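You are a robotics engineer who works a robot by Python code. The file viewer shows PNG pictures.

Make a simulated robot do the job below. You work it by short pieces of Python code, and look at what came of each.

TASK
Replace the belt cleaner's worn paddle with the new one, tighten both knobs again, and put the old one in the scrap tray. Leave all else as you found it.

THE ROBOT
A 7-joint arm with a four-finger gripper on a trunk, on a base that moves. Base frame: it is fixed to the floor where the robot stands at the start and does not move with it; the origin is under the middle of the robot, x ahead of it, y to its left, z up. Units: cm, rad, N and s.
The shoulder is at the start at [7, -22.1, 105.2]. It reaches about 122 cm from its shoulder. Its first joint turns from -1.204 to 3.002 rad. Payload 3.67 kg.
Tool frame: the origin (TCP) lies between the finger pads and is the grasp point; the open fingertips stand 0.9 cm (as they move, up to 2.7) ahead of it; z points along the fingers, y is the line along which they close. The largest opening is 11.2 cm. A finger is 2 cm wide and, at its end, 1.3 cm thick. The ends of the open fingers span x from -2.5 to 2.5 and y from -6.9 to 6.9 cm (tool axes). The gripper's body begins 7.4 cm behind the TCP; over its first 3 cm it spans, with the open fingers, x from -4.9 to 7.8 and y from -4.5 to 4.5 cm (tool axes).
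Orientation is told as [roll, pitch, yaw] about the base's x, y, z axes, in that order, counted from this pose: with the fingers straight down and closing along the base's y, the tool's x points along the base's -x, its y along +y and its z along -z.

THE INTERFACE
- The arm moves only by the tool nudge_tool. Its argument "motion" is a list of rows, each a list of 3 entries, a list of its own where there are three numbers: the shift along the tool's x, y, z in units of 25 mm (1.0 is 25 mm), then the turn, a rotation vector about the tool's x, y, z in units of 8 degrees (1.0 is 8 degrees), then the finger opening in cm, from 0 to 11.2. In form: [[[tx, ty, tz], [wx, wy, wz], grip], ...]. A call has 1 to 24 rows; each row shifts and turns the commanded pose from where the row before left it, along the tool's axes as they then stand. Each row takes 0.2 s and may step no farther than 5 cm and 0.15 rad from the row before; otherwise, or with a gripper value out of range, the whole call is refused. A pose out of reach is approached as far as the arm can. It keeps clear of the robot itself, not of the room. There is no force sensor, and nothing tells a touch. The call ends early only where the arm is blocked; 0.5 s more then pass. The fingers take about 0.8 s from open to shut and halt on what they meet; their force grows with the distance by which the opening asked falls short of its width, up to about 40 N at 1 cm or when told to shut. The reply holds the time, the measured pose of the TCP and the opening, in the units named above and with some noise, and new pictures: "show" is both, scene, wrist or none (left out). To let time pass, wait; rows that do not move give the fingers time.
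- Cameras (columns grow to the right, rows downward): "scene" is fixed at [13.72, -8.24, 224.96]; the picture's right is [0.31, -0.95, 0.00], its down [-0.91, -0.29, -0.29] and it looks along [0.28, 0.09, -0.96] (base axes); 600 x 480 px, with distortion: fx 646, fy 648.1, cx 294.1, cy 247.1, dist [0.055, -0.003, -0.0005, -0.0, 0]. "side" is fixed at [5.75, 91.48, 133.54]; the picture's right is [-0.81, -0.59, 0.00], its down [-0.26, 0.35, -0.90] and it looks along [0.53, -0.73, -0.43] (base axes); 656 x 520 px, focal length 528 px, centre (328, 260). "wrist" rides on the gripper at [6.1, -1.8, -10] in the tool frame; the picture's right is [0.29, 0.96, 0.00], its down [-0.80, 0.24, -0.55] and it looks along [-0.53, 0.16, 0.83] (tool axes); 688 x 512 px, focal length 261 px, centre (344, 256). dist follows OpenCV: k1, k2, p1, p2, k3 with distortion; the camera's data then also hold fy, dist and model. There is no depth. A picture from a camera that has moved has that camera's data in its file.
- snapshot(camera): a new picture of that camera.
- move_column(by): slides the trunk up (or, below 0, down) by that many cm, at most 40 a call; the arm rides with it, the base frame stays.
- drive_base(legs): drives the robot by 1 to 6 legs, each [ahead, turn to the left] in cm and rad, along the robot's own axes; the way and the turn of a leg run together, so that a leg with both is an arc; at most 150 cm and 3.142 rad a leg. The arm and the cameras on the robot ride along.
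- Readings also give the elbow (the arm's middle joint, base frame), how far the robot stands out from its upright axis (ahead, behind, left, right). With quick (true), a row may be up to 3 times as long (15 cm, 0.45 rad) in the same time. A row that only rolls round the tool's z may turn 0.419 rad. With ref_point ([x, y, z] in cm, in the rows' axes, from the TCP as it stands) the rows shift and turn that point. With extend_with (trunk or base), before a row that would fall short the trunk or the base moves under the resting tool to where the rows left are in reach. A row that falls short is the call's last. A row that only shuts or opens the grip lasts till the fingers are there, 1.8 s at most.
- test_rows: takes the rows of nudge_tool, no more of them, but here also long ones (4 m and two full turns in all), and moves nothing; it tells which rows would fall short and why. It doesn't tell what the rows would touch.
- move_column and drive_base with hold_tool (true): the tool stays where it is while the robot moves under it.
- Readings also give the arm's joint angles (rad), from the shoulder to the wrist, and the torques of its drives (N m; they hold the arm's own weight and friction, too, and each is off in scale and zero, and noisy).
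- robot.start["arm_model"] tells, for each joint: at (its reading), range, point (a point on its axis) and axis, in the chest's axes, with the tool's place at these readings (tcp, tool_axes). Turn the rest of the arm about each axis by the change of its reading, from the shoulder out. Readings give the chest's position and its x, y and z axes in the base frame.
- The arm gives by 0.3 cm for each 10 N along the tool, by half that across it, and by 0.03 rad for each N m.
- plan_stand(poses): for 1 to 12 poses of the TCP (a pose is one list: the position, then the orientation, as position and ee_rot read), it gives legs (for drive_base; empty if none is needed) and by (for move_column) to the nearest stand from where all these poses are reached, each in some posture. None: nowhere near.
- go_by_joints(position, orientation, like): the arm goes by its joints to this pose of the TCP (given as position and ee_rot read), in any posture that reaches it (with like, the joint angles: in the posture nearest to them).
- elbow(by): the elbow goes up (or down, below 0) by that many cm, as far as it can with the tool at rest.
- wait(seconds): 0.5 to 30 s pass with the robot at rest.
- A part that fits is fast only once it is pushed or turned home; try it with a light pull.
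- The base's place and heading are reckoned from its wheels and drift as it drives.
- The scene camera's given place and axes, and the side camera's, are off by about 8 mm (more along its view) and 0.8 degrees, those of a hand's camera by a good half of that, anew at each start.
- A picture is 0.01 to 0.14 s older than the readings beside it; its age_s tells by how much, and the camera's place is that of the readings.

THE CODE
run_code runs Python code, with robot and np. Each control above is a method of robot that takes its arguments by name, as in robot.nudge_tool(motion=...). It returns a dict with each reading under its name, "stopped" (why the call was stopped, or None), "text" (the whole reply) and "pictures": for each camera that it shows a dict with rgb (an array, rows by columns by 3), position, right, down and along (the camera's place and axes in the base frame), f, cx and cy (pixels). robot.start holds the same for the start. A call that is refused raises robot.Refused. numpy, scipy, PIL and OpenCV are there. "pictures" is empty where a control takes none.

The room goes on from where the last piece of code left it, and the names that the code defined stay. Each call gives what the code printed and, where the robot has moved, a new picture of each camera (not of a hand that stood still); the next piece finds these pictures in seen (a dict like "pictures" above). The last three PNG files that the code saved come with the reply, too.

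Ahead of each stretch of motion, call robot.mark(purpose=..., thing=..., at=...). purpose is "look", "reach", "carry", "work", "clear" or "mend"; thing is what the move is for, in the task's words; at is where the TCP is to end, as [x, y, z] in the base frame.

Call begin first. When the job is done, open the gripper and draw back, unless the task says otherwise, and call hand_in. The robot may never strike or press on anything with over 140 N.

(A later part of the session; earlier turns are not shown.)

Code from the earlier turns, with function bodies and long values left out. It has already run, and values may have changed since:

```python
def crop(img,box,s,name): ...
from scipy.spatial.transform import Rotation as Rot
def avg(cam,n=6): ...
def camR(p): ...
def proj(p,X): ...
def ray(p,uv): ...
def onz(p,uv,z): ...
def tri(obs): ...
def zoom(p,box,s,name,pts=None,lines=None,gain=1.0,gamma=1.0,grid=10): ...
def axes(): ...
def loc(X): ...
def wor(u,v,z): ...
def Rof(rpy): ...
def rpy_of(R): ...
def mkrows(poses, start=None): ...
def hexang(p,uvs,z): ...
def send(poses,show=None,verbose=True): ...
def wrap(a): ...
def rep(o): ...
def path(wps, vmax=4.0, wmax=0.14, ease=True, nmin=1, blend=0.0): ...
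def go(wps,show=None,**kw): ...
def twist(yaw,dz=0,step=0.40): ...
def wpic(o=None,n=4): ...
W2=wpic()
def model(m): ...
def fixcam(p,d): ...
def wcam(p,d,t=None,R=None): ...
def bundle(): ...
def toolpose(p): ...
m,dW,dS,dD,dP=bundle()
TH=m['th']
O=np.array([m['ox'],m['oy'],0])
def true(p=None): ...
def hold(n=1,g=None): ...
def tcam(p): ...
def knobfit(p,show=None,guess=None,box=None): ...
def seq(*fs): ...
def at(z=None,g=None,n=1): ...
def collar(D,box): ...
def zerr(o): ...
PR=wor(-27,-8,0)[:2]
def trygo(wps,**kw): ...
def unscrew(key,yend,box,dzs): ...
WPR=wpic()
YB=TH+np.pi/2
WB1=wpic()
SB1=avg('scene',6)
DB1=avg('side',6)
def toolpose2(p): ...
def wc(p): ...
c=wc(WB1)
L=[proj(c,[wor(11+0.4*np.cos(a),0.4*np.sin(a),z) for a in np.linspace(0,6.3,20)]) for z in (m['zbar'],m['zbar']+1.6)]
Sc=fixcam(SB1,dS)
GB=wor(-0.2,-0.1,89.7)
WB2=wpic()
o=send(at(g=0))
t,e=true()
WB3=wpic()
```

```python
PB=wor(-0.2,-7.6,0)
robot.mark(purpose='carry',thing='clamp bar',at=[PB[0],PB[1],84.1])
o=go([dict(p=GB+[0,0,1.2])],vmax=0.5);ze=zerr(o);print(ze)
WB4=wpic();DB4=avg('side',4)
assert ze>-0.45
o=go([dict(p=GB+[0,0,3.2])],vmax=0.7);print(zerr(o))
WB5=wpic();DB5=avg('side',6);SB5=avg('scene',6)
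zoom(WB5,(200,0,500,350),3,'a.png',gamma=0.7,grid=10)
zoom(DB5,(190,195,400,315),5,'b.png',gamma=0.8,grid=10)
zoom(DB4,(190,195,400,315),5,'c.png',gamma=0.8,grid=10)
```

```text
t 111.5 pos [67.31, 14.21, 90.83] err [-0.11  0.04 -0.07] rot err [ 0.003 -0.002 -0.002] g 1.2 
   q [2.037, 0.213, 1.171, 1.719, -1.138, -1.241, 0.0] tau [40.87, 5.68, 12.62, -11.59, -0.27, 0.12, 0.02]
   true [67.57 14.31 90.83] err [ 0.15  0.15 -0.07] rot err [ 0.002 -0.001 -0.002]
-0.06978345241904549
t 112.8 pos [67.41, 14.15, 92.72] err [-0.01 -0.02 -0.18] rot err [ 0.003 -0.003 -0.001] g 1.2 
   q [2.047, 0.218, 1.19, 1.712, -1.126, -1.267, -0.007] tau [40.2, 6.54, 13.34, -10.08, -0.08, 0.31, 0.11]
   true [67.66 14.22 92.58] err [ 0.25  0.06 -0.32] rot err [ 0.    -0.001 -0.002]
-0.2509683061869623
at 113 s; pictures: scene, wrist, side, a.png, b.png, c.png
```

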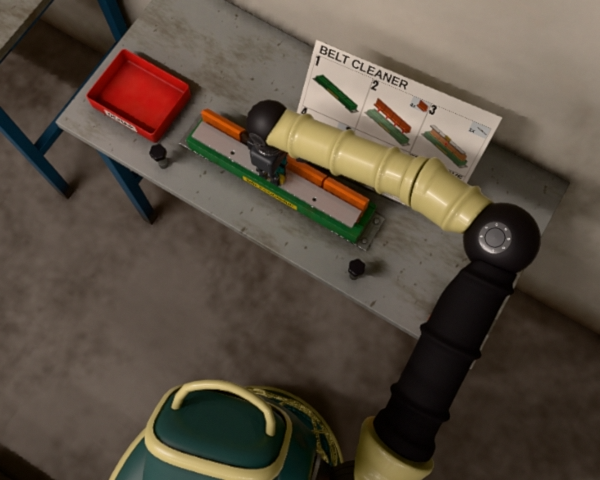

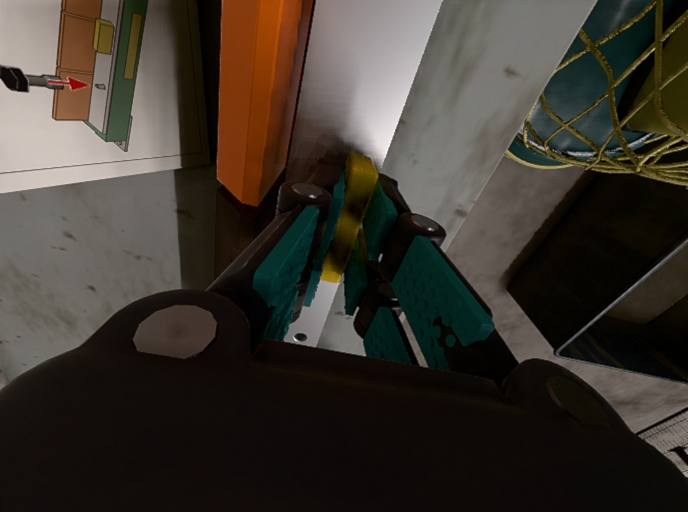

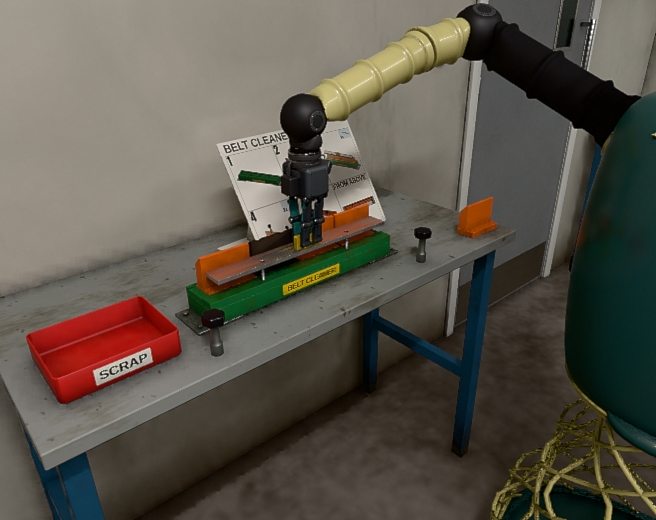

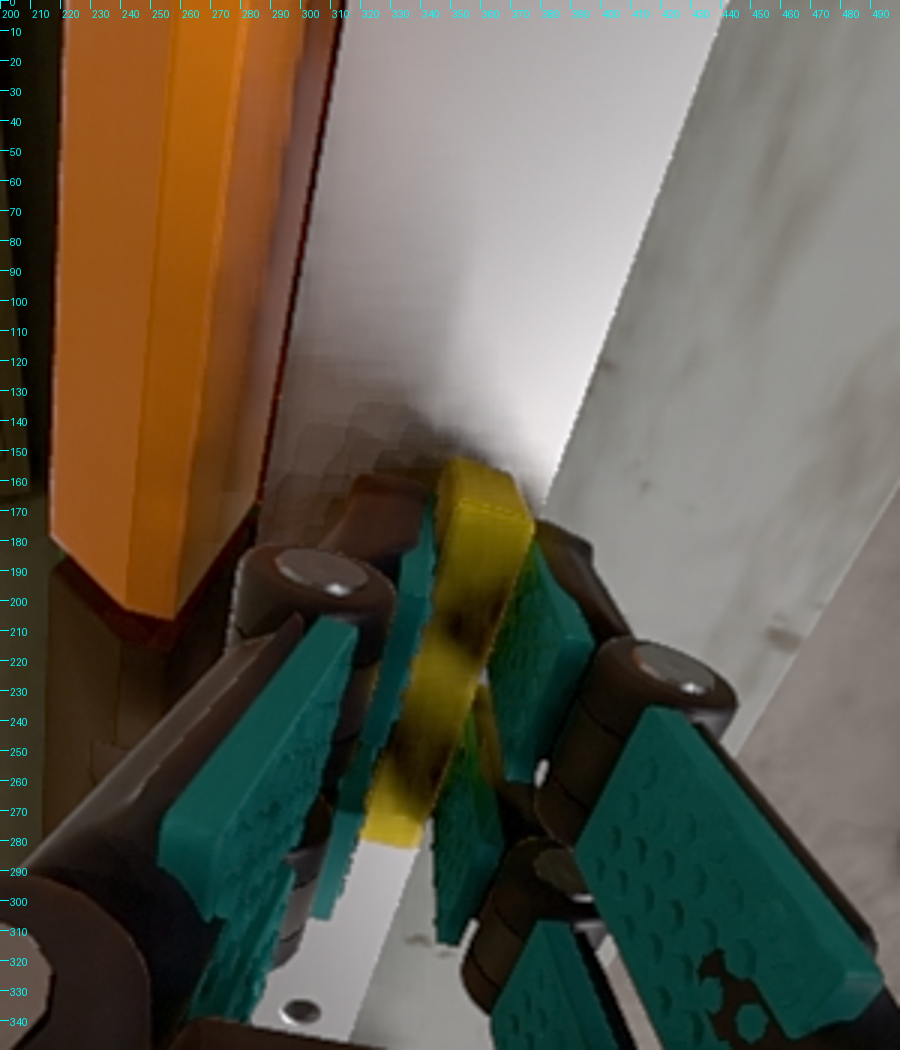

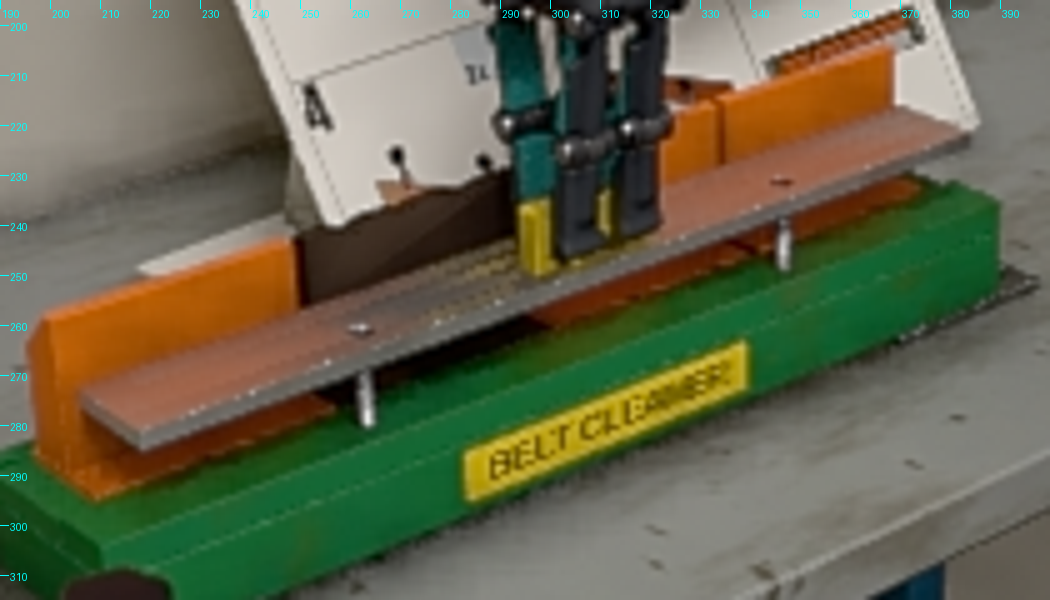

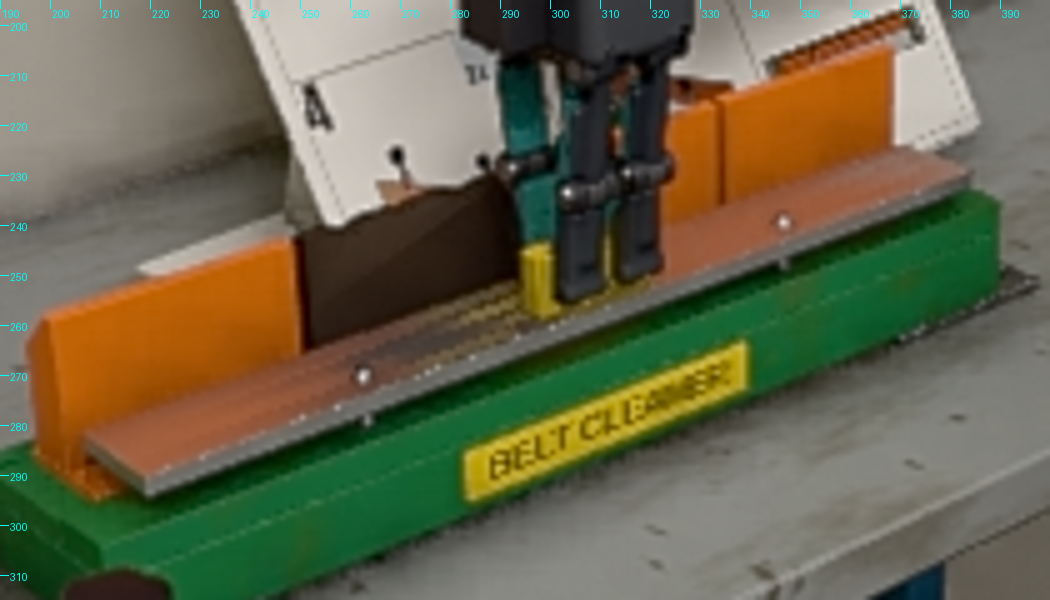

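```python
def Pz(P,z): return np.array([P[0],P[1],z])
o=go([dict(p=GB+[0,0,4.0],v=1.2),dict(p=wor(-0.2,-6.6,93.4)),dict(p=Pz(PB,90.5)),dict(p=Pz(PB,85.2))],vmax=2.2,blend=0.4);print(zerr(o))
o=go([dict(p=Pz(PB,84.15))],vmax=0.5);print(zerr(o))
WB6=wpic();DB6=avg('side',6)
zoom(WB6,(200,0,500,350),3,'a.png',gamma=0.7,grid=10)
zoom(DB6,(190,195,440,370),4.4,'b.png',gamma=0.8,grid=10)
```

```text
t 115.0 pos [60.05, 15.97, 85.1] err [-0.06  0.1  -0.1 ] rot err [ 0.003 -0.003 -0.001] g 1.2 
   q [2.026, 0.171, 1.133, 1.869, -1.206, -1.127, 0.173] tau [39.17, 6.76, 12.99, -7.97, -0.18, 0.22, 0.02]
   true [60.13 16.17 85.11] err [ 0.02  0.3  -0.09] rot err [ 0.001 -0.003 -0.001]
-0.09585930343503435
t 116.0 pos [60.08, 15.88, 84.09] err [-0.03  0.01 -0.06] rot err [ 0.003 -0.001 -0.001] g 1.2 
   q [2.011, 0.171, 1.127, 1.869, -1.222, -1.124, 0.18] tau [37.44, 6.64, 13.46, -7.79, -0.3, 0.18, 0.12]
   true [60.24 16.01 84.1 ] err [ 0.13  0.14 -0.05] rot err [0.002 0.    0.002]
-0.054047142207707566
at 116 s; pictures: scene, wrist, side, a.png, b.png
```

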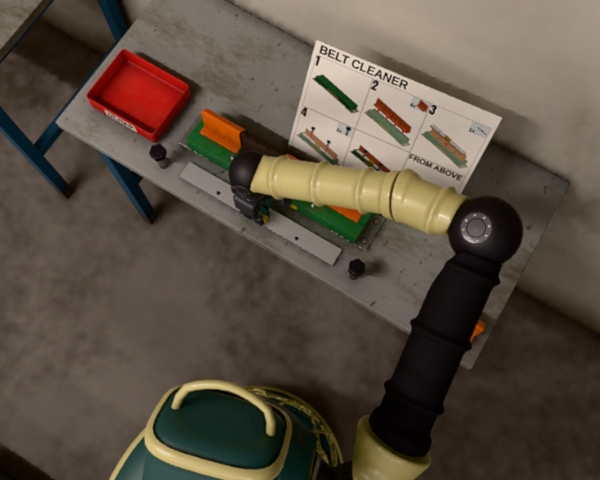

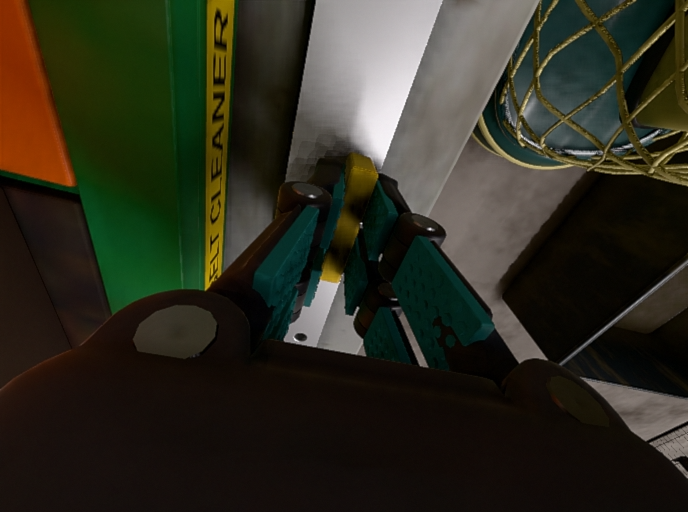

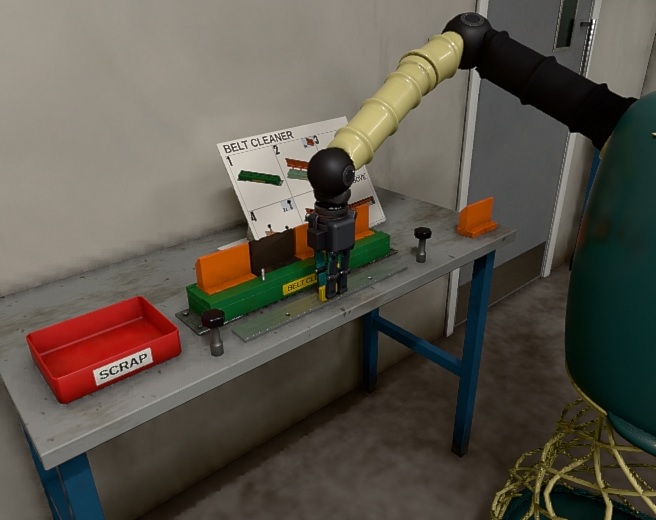

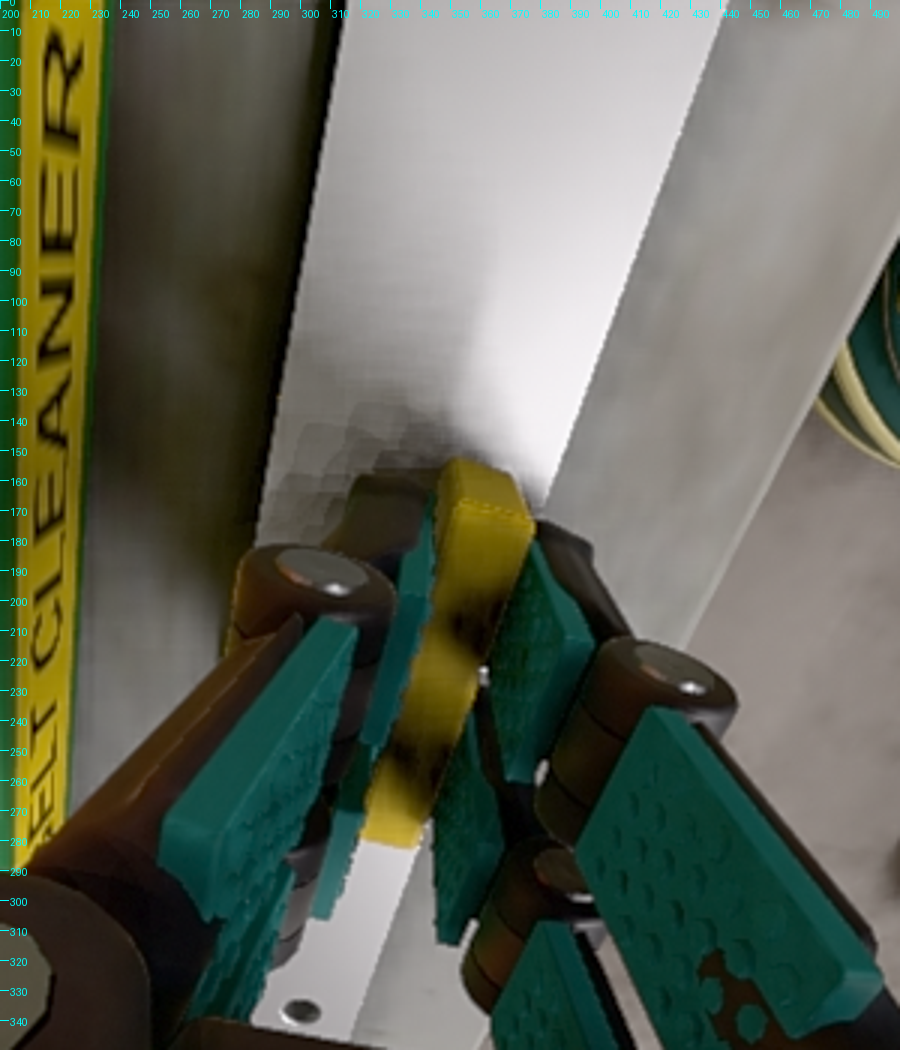

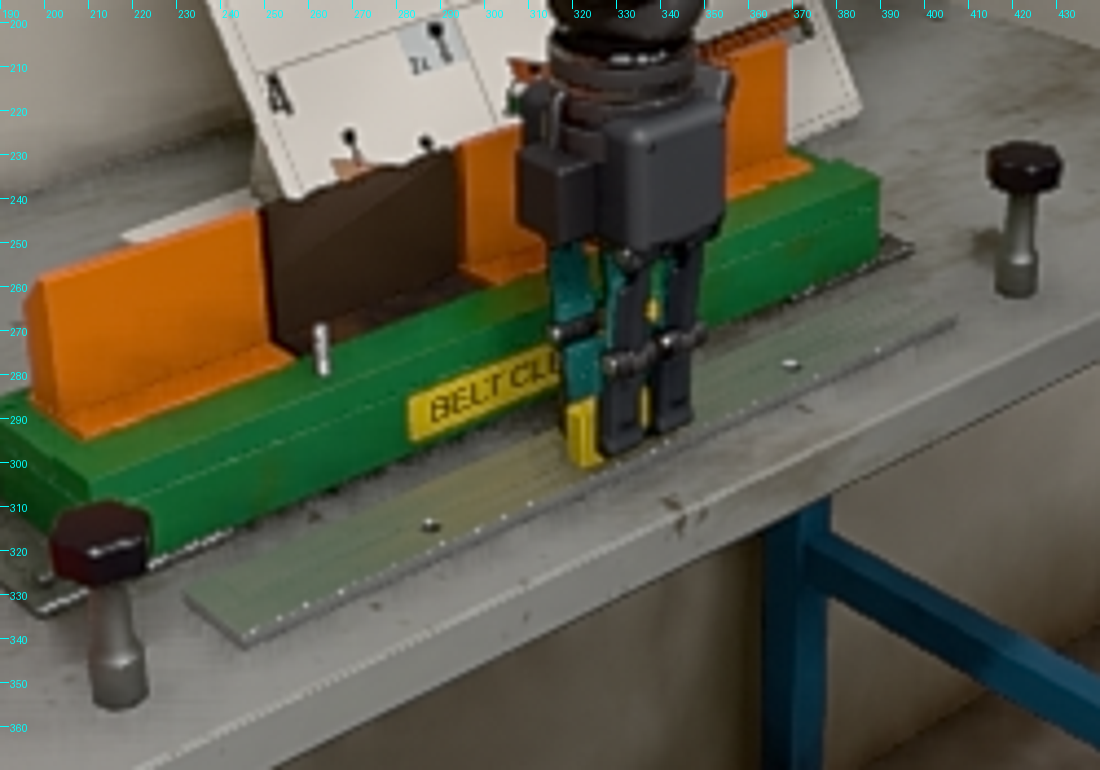

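```python
o=go([dict(p=Pz(PB,83.8))],vmax=0.5);print(zerr(o))
```

```text
t 116.5 pos [60.07, 15.86, 84.08] err [-0.04 -0.01  0.28] rot err [ 0.003 -0.003 -0.001] g 1.2 
   q [2.011, 0.171, 1.126, 1.869, -1.222, -1.121, 0.178] tau [33.28, 4.73, 10.22, -6.01, -0.23, 0.53, 0.22]
   true [60.23 15.99 84.09] err [0.12 0.12 0.29] rot err [ 0.003 -0.001  0.002]
0.28478599363768353
at 117 s; pictures: scene, wrist, side
```

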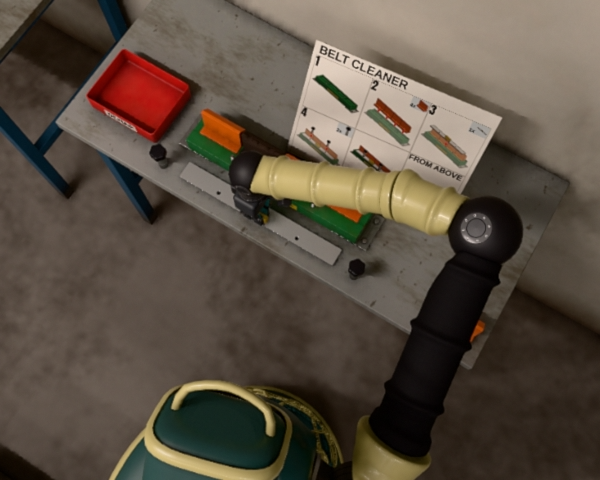

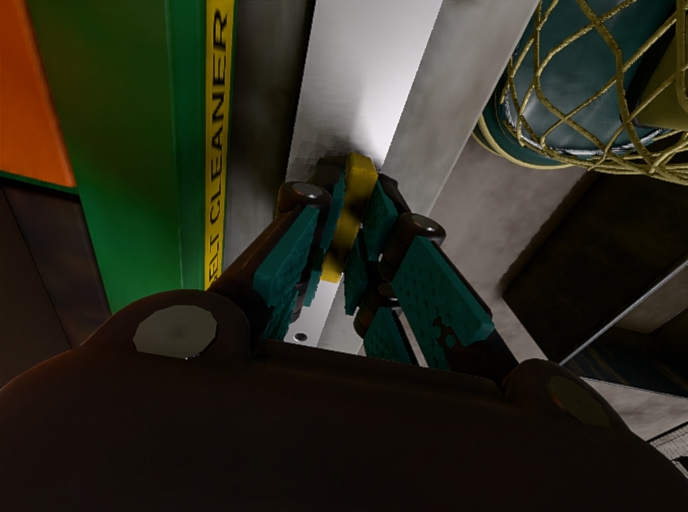

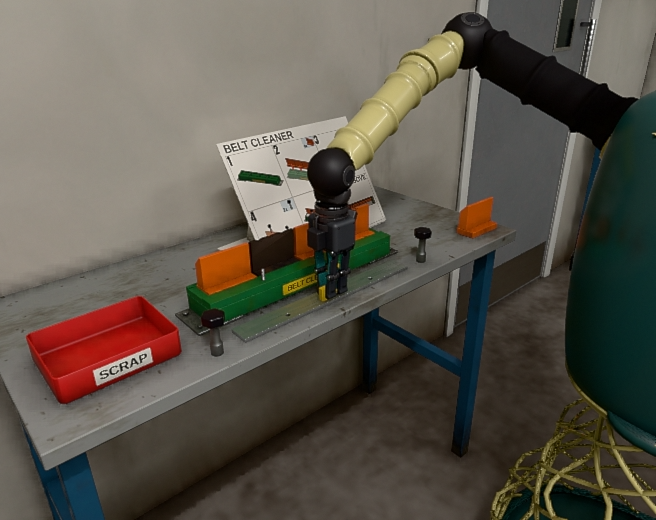

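```python
def onu(c,uv,u):
    o_,d=ray(c,uv);eu,ev=axes();return loc(o_+d*(u-(o_-O)@eu)/(d@eu))
def onv(c,uv,v):
    o_,d=ray(c,uv);eu,ev=axes();return loc(o_+d*(v-(o_-O)@ev)/(d@ev))
c=wc(WB5)
for uv in [(257.5,206),(241.5,202.5),(217,178.5)]: print('WB5',onu(c,uv,-0.25))
c=wc(W2)
for uv in [(498,18.3),(508.5,25),(515.8,47),(452.5,37.8)]: print('W2',onu(c,uv,21.66))
Dc=fixcam(DB6,dD)
zoom(DB6,(235,215,315,295),12,'a.png',gamma=0.55,grid=10)
for uv in [(199.5,258.5),(195.3,263.5),(197,285.5),(202.5,289.5),(209.5,294.3)]: print('D',onu(Dc,uv,21.66))
for tl in (0.25,0.3,0.35,0.4):
    ps=[(wor(5.2,5,100),YB,(0,-tl),3),(wor(38,3.5,100),YB,(0,-tl),3),(wor(38,3.5,85.8),YB,(0,-tl),3)]
    print(tl,Rof([0,-tl,YB])[:,2]@axes()[0],robot.test_rows(motion=mkrows(ps))['text'][:130])
```

```text
WB5 [-0.25   3.968 91.667]
WB5 [-0.25   4.631 91.727]
WB5 [-0.25   6.342 89.917]
W2 [21.66   3.981 91.623]
W2 [21.66   4.642 91.594]
W2 [21.66   6.464 89.614]
W2 [21.66   3.998 85.15 ]
D [21.66   4.16  91.942]
D [21.66   6.163 90.2  ]
D [21.66   6.676 85.339]
D [21.66   4.549 85.342]
D [21.66   1.916 85.413]
0.25 0.24740395925452294 would fall short: row 2, 3 (row 2: joint 2 at its end (1 is at the shoulder); short by 3.1 cm and 0.0 rad; no clear posture reache
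0.3 0.29552020666133955 would fall short: row 2, 3 (row 2: joint 2 at its end (1 is at the shoulder); short by 2.0 cm and 0.0 rad; no clear posture reache
0.35 0.34289780745545134 would fall short: row 2, 3 (row 2: joint 2 at its end (1 is at the shoulder); short by 0.8 cm and 0.0 rad; another posture of the 
0.4 0.3894183423086505 every row is in reach
at 117 s; pictures: scene, wrist, side, a.png
```

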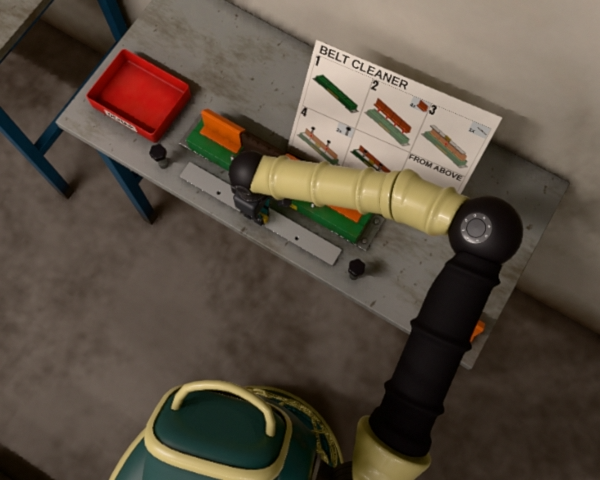

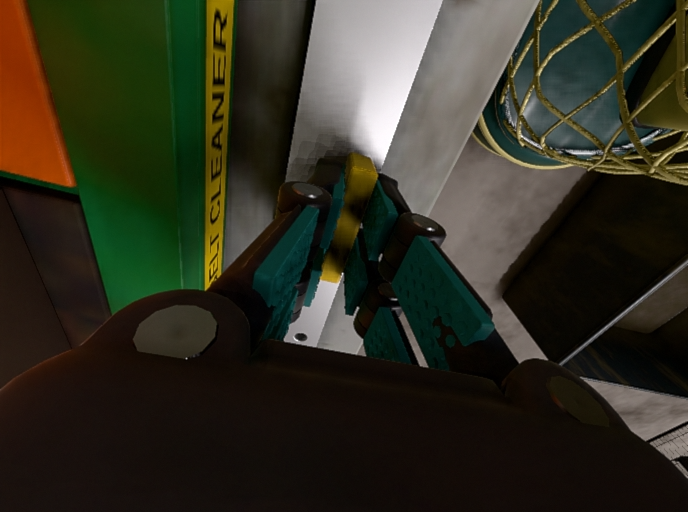

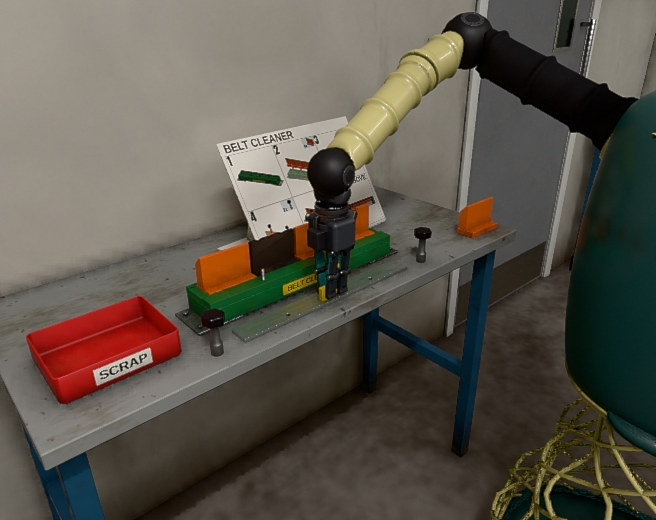

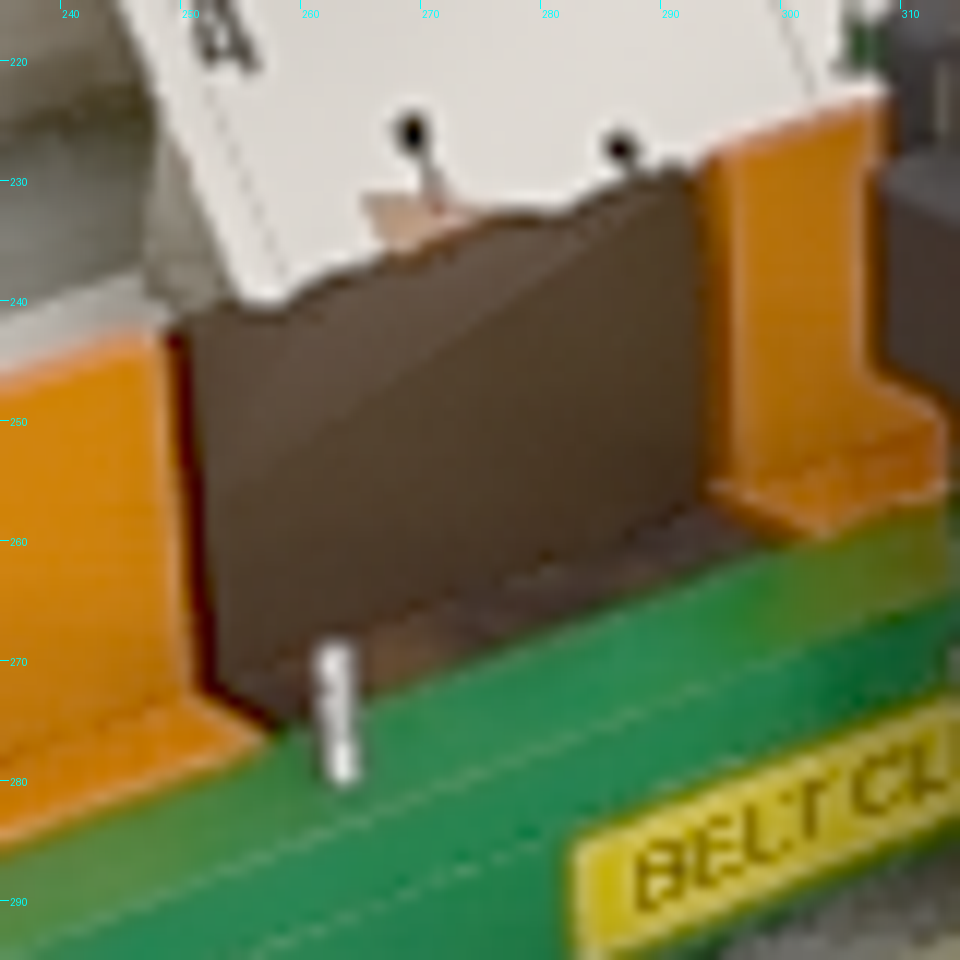

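```python
TL=0.42
robot.mark(purpose='clear',thing='clamp bar',at=list(Pz(PB,88)))
o=send(seq(lambda:at(z=84.05,g=1.3),lambda:at(g=2.6)),verbose=False)
WB7=wpic()
GO=wor(4.9,5.25,89.75)
robot.mark(purpose='reach',thing='worn paddle',at=list(GO))
o=go([dict(p=Pz(PB,88.5),v=2.5),dict(p=wor(1,-5.5,95.5),rp=(0,-0.15),g=3.6),dict(p=wor(4.2,3,97),rp=(0,-0.36),g=4.4),dict(p=Pz(GO,95.6),rp=(0,-TL))],vmax=3.2,blend=0.6);t,e=true();print(loc(t),loc(o['position']))
WO1=wpic();SO1=avg('scene',6);DO1=avg('side',6)
zoom(WO1,(200,0,500,350),3,'a.png',gamma=0.6,grid=10)
zoom(WB7,(200,0,500,350),3,'b.png',gamma=0.7,grid=10)
```

```text
t 119.5 pos [73.72, 17.85, 95.46] err [-0.06 -0.07 -0.14] rot err [-0.001 -0.001  0.002] g 4.35 
   q [1.95, 0.321, 1.295, 1.667, -1.185, -0.976, -0.094] tau [40.88, 3.18, 13.23, -7.76, 0.06, 1.2, 0.01]
   true [73.91 17.95 95.28] err [ 0.12  0.03 -0.32] rot err [-0.001 -0.     0.003]
[ 4.959  5.363 95.281] [ 4.817  5.205 95.46 ]
at 120 s; pictures: scene, wrist, side, a.png, b.png
```

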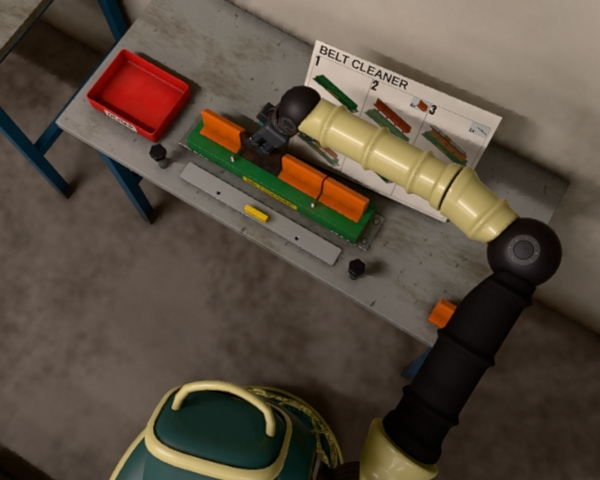

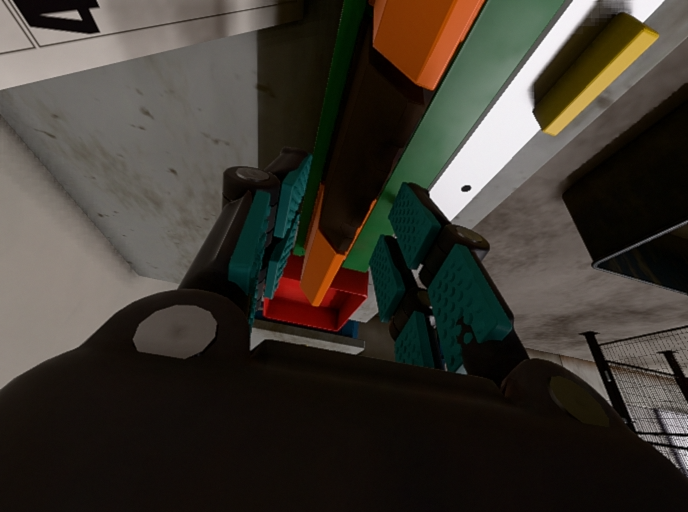

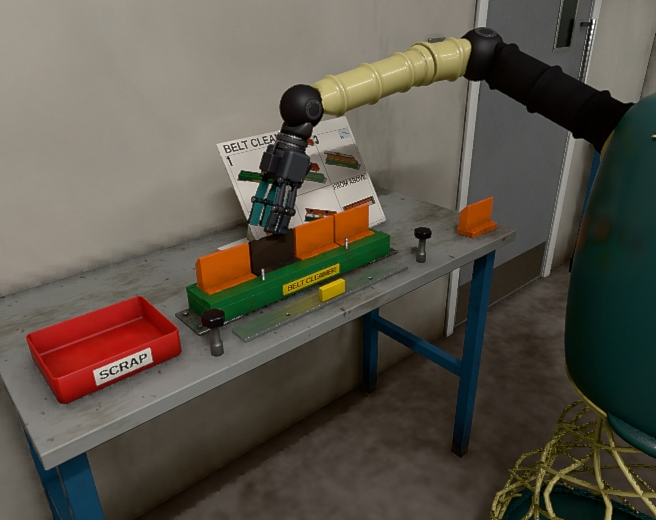

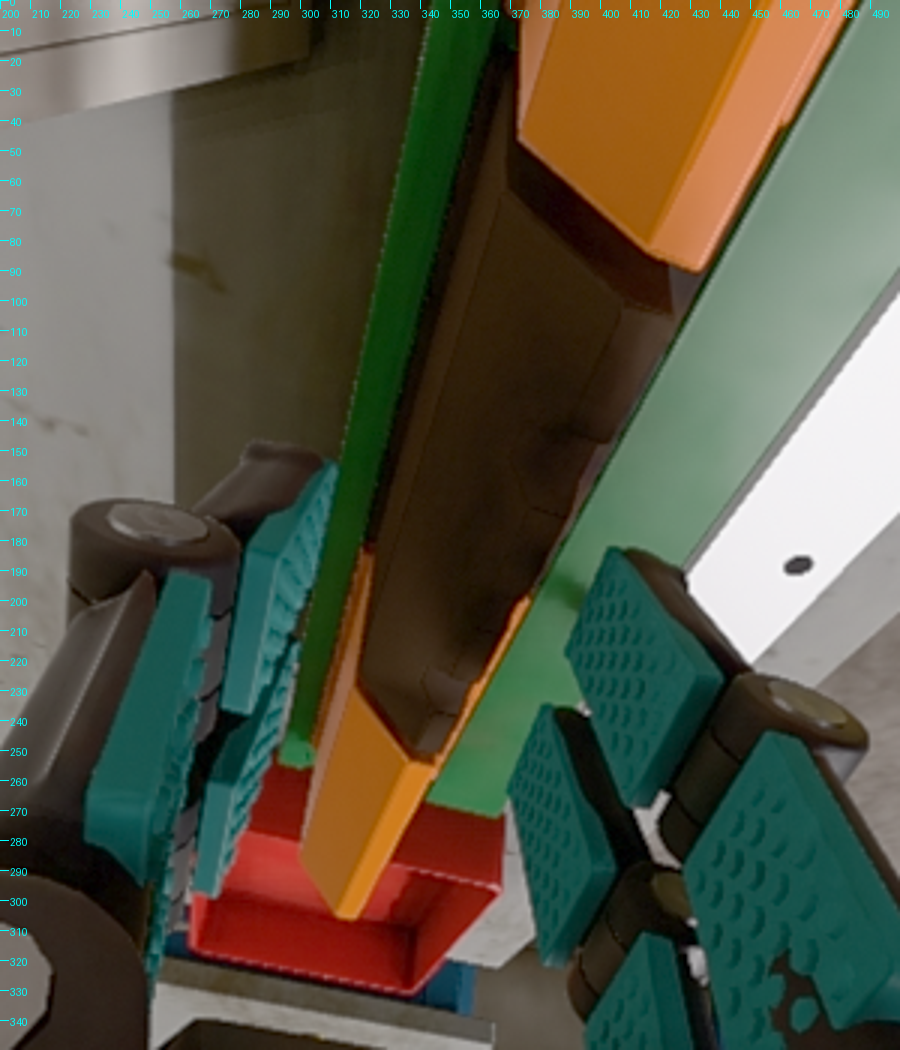

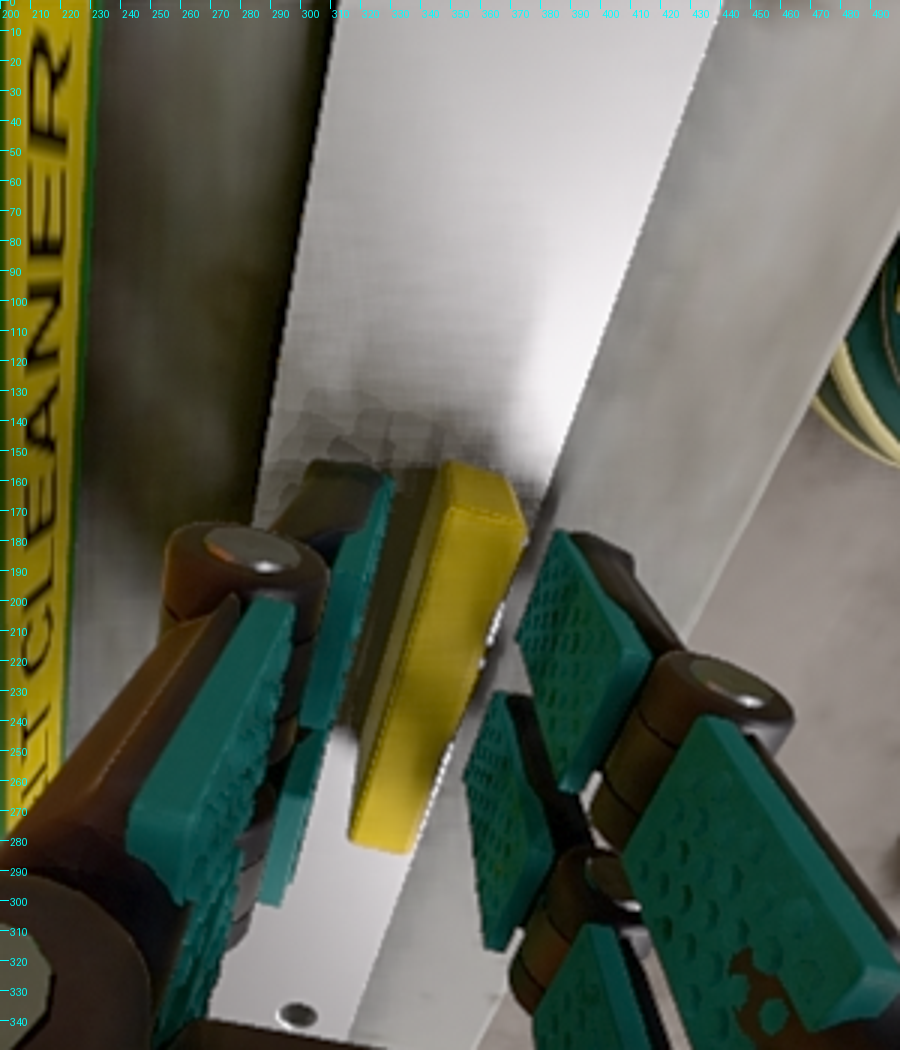

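```python
c=wc(WO1);t,R=toolpose2(WO1);print('tcp',loc(t))
for uv in [(432.5,91.5),(416.5,85),(372,47)]: print(onu(c,uv,-0.25))
for uv in [(318.5,306),(312,305.5),(299.5,283)]: print(onu(c,uv,21.66))
GO=wor(4.9,5.17,89.85)
o=go([dict(p=GO,g=4.0)],vmax=1.6);t,e=true();print(loc(t),loc(o['position']))
WO2=wpic()
o=send(at(g=0));t,e=true();print(loc(t),loc(o['position']))
WO3=wpic();DO3=avg('side',4)
zoom(WO2,(200,0,500,350),3,'a.png',gamma=0.6,grid=10)
zoom(WO3,(200,0,500,350),3,'b.png',gamma=0.6,grid=10)
zoom(DO3,(220,160,350,300),7,'c.png',gamma=0.6,grid=10)
```

```text
tcp [ 4.888  5.284 95.37 ]
[-0.25   3.864 91.939]
[-0.25   4.475 91.899]
[-0.25   6.215 90.158]
[21.66   3.881 91.808]
[21.66   4.556 91.901]
[21.66   6.325 89.709]
t 121.4 pos [73.63, 17.9, 89.85] err [-0.07 -0.04  0.  ] rot err [ 0.003 -0.003 -0.001] g 4.03 
   q [1.906, 0.314, 1.241, 1.691, -1.243, -0.901, -0.065] tau [40.1, 2.7, 13.94, -7.48, 0.03, 1.04, 0.05]
   true [73.75 17.92 89.78] err [ 0.05 -0.02 -0.07] rot err [ 0.001 -0.003 -0.003]
[ 4.895  5.219 89.784] [ 4.845  5.106 89.85 ]
t 121.9 pos [73.64, 17.95, 89.85] err [-0.06  0.01  0.  ] rot err [ 0.003 -0.005 -0.005] g 2.58 
   q [1.904, 0.312, 1.243, 1.689, -1.241, -0.901, -0.066] tau [39.71, 3.49, 13.16, -7.54, -0.15, 0.73, 0.0]
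   true [73.76 17.98 89.78] err [ 0.06  0.04 -0.07] rot err [ 0.003 -0.004 -0.004]
[ 4.951  5.216 89.781] [ 4.896  5.104 89.85 ]
at 122 s; pictures: scene, wrist, side, a.png, b.png, c.png
```

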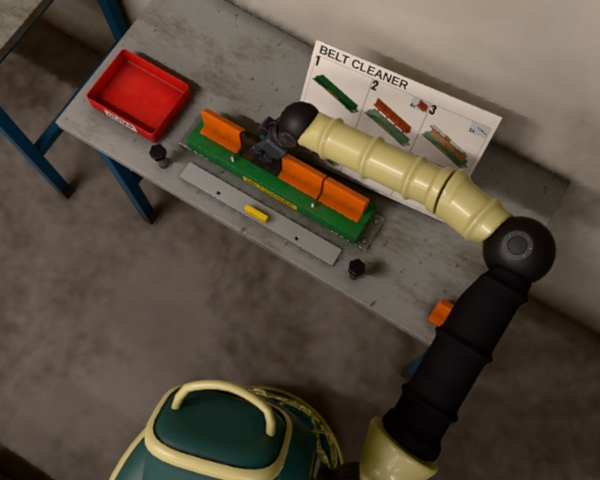

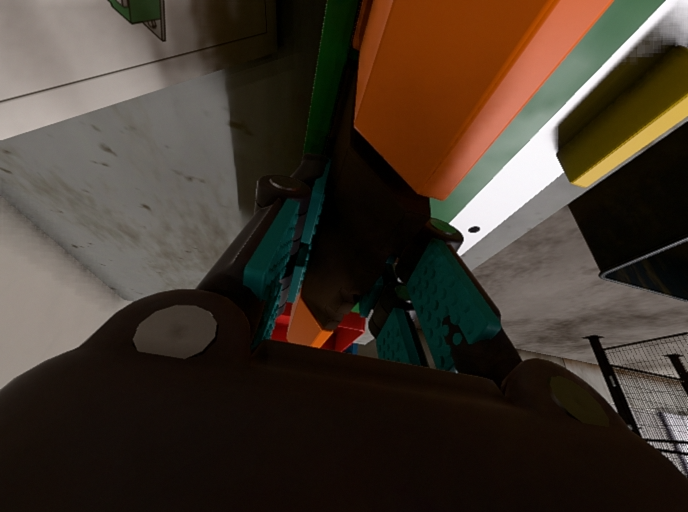

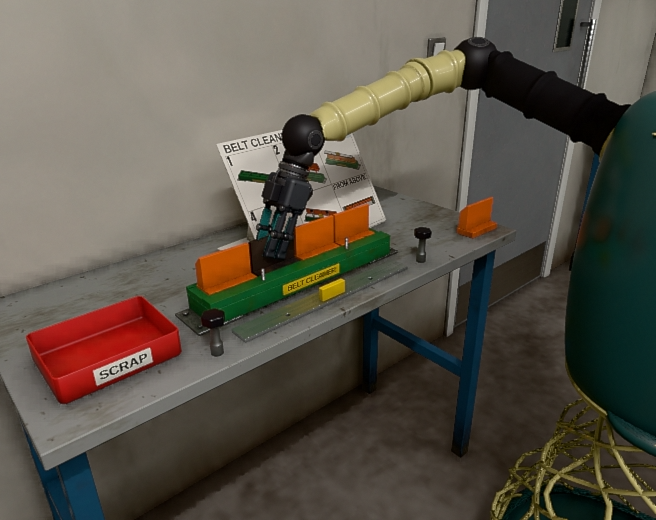

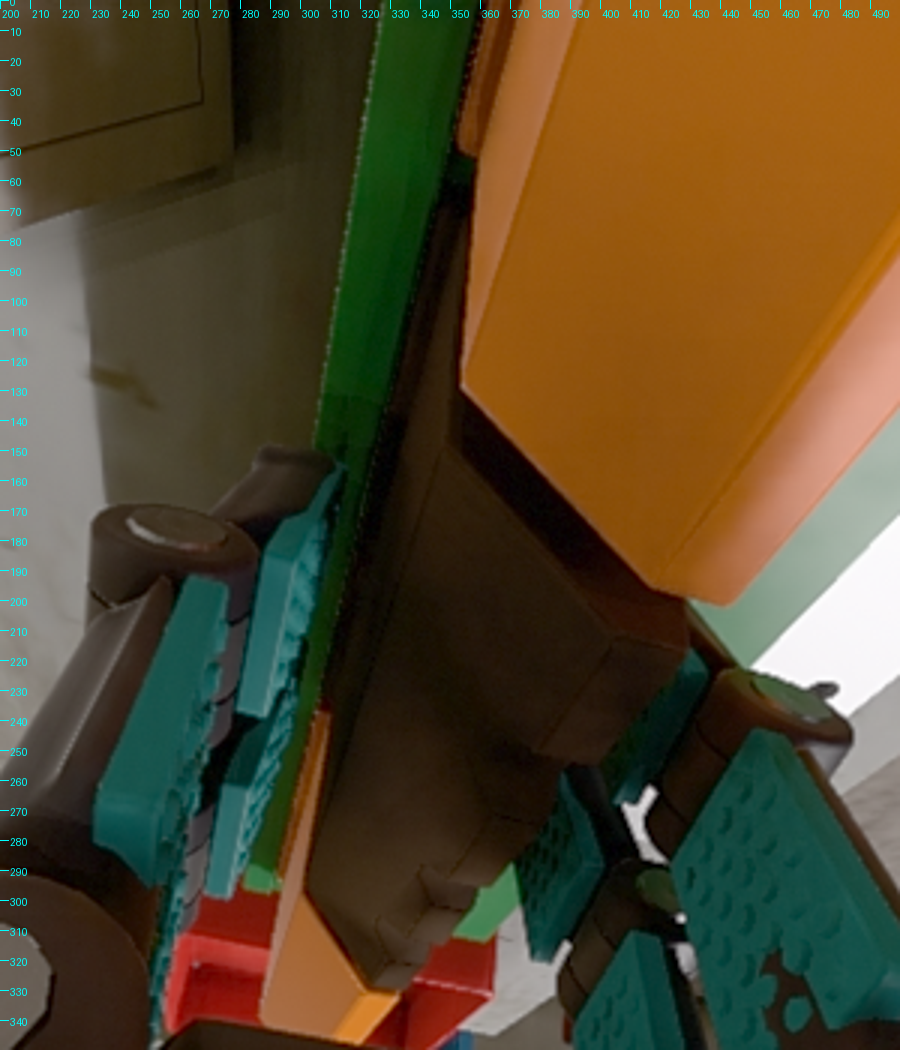

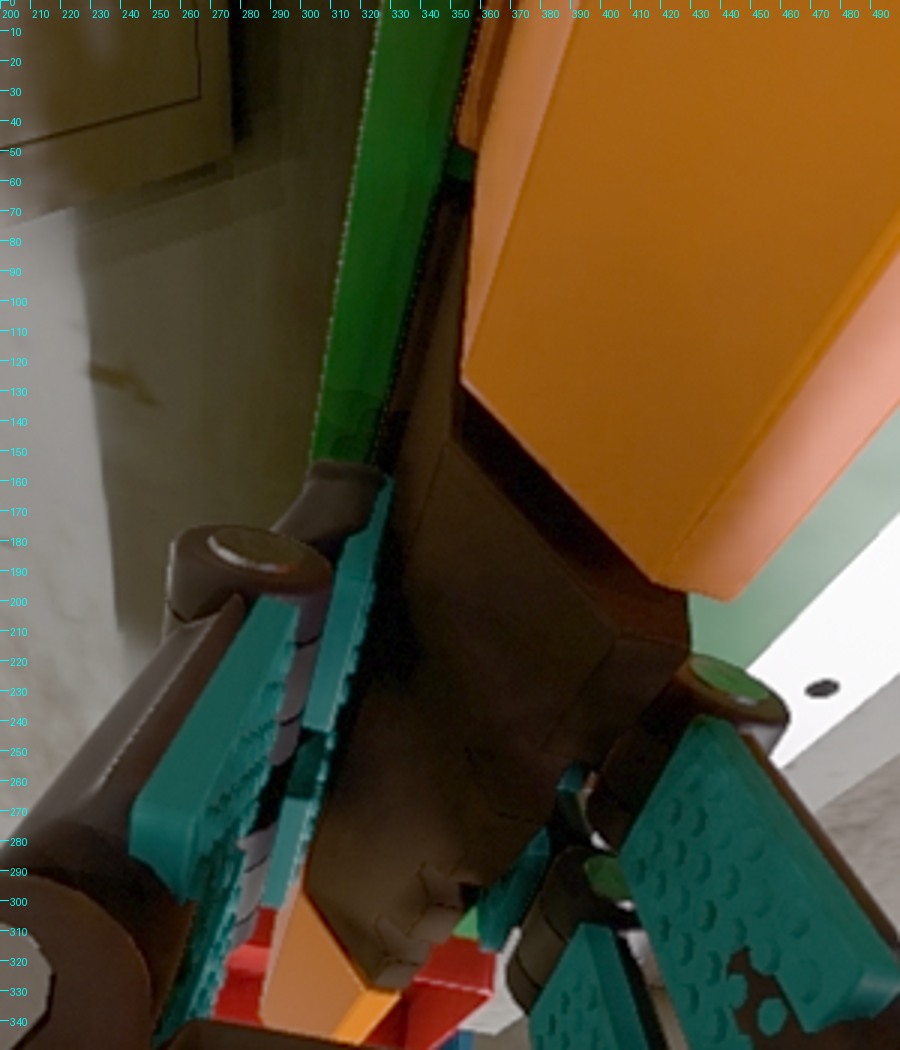

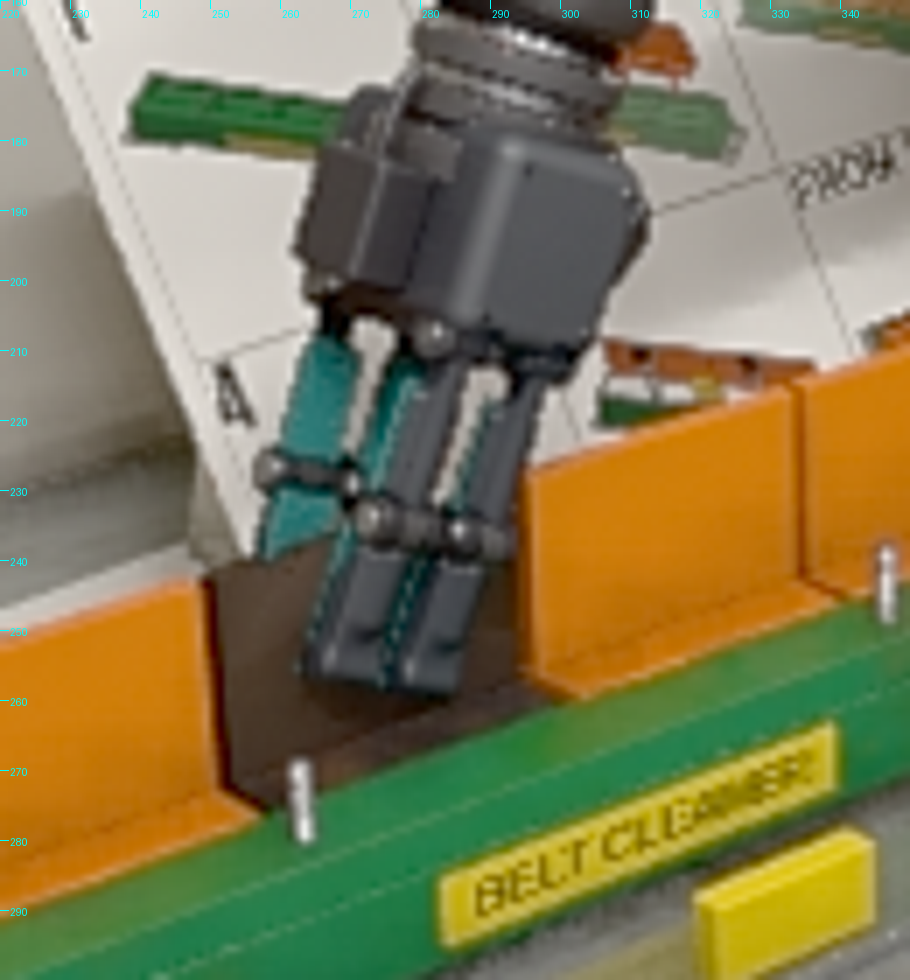

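```python
GT=wor(37.6,3.8,86.0)
robot.mark(purpose='carry',thing='worn paddle',at=list(GT))
o=go([dict(p=GO+[0,0,2.0])],vmax=0.7);ze=zerr(o);print(ze)
WO4=wpic();DO4=avg('side',4)
zoom(DO4,(220,160,350,300),7,'c.png',gamma=0.6,grid=10)
assert ze>-0.45
o=go([dict(p=GO+[0,0,9.5])],vmax=1.8);t,e=true();print(loc(t),loc(o['position']))
WO5=wpic();DO5=avg('side',6);SO5=avg('scene',6)
zoom(WO5,(200,0,500,350),3,'a.png',gamma=0.6,grid=10)
zoom(DO5,(220,160,350,300),7,'b.png',gamma=0.6,grid=10)
```

```text
t 123.0 pos [73.83, 17.85, 91.7] err [ 0.13 -0.09 -0.15] rot err [ 0.002 -0.003 -0.004] g 2.58 
   q [1.92, 0.318, 1.26, 1.684, -1.223, -0.927, -0.073] tau [41.9, 2.91, 14.63, -8.12, -0.11, 1.44, 0.1]
   true [73.89 18.08 91.7 ] err [ 0.18  0.14 -0.15] rot err [ 0.002 -0.001 -0.004]
-0.14897056294299205
t 124.8 pos [73.67, 17.95, 99.3] err [-0.03  0.01 -0.05] rot err [ 0.002 -0.003 -0.004] g 2.58 
   q [1.983, 0.323, 1.325, 1.655, -1.147, -1.019, -0.096] tau [41.54, 4.09, 14.34, -9.45, 0.05, 1.33, 0.05]
   true [73.76 18.13 99.41] err [0.06 0.19 0.06] rot err [ 0.002 -0.003 -0.005]
[ 5.099  5.184 99.409] [ 4.903  5.134 99.3  ]
at 125 s; pictures: scene, wrist, side, c.png, a.png, b.png
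```

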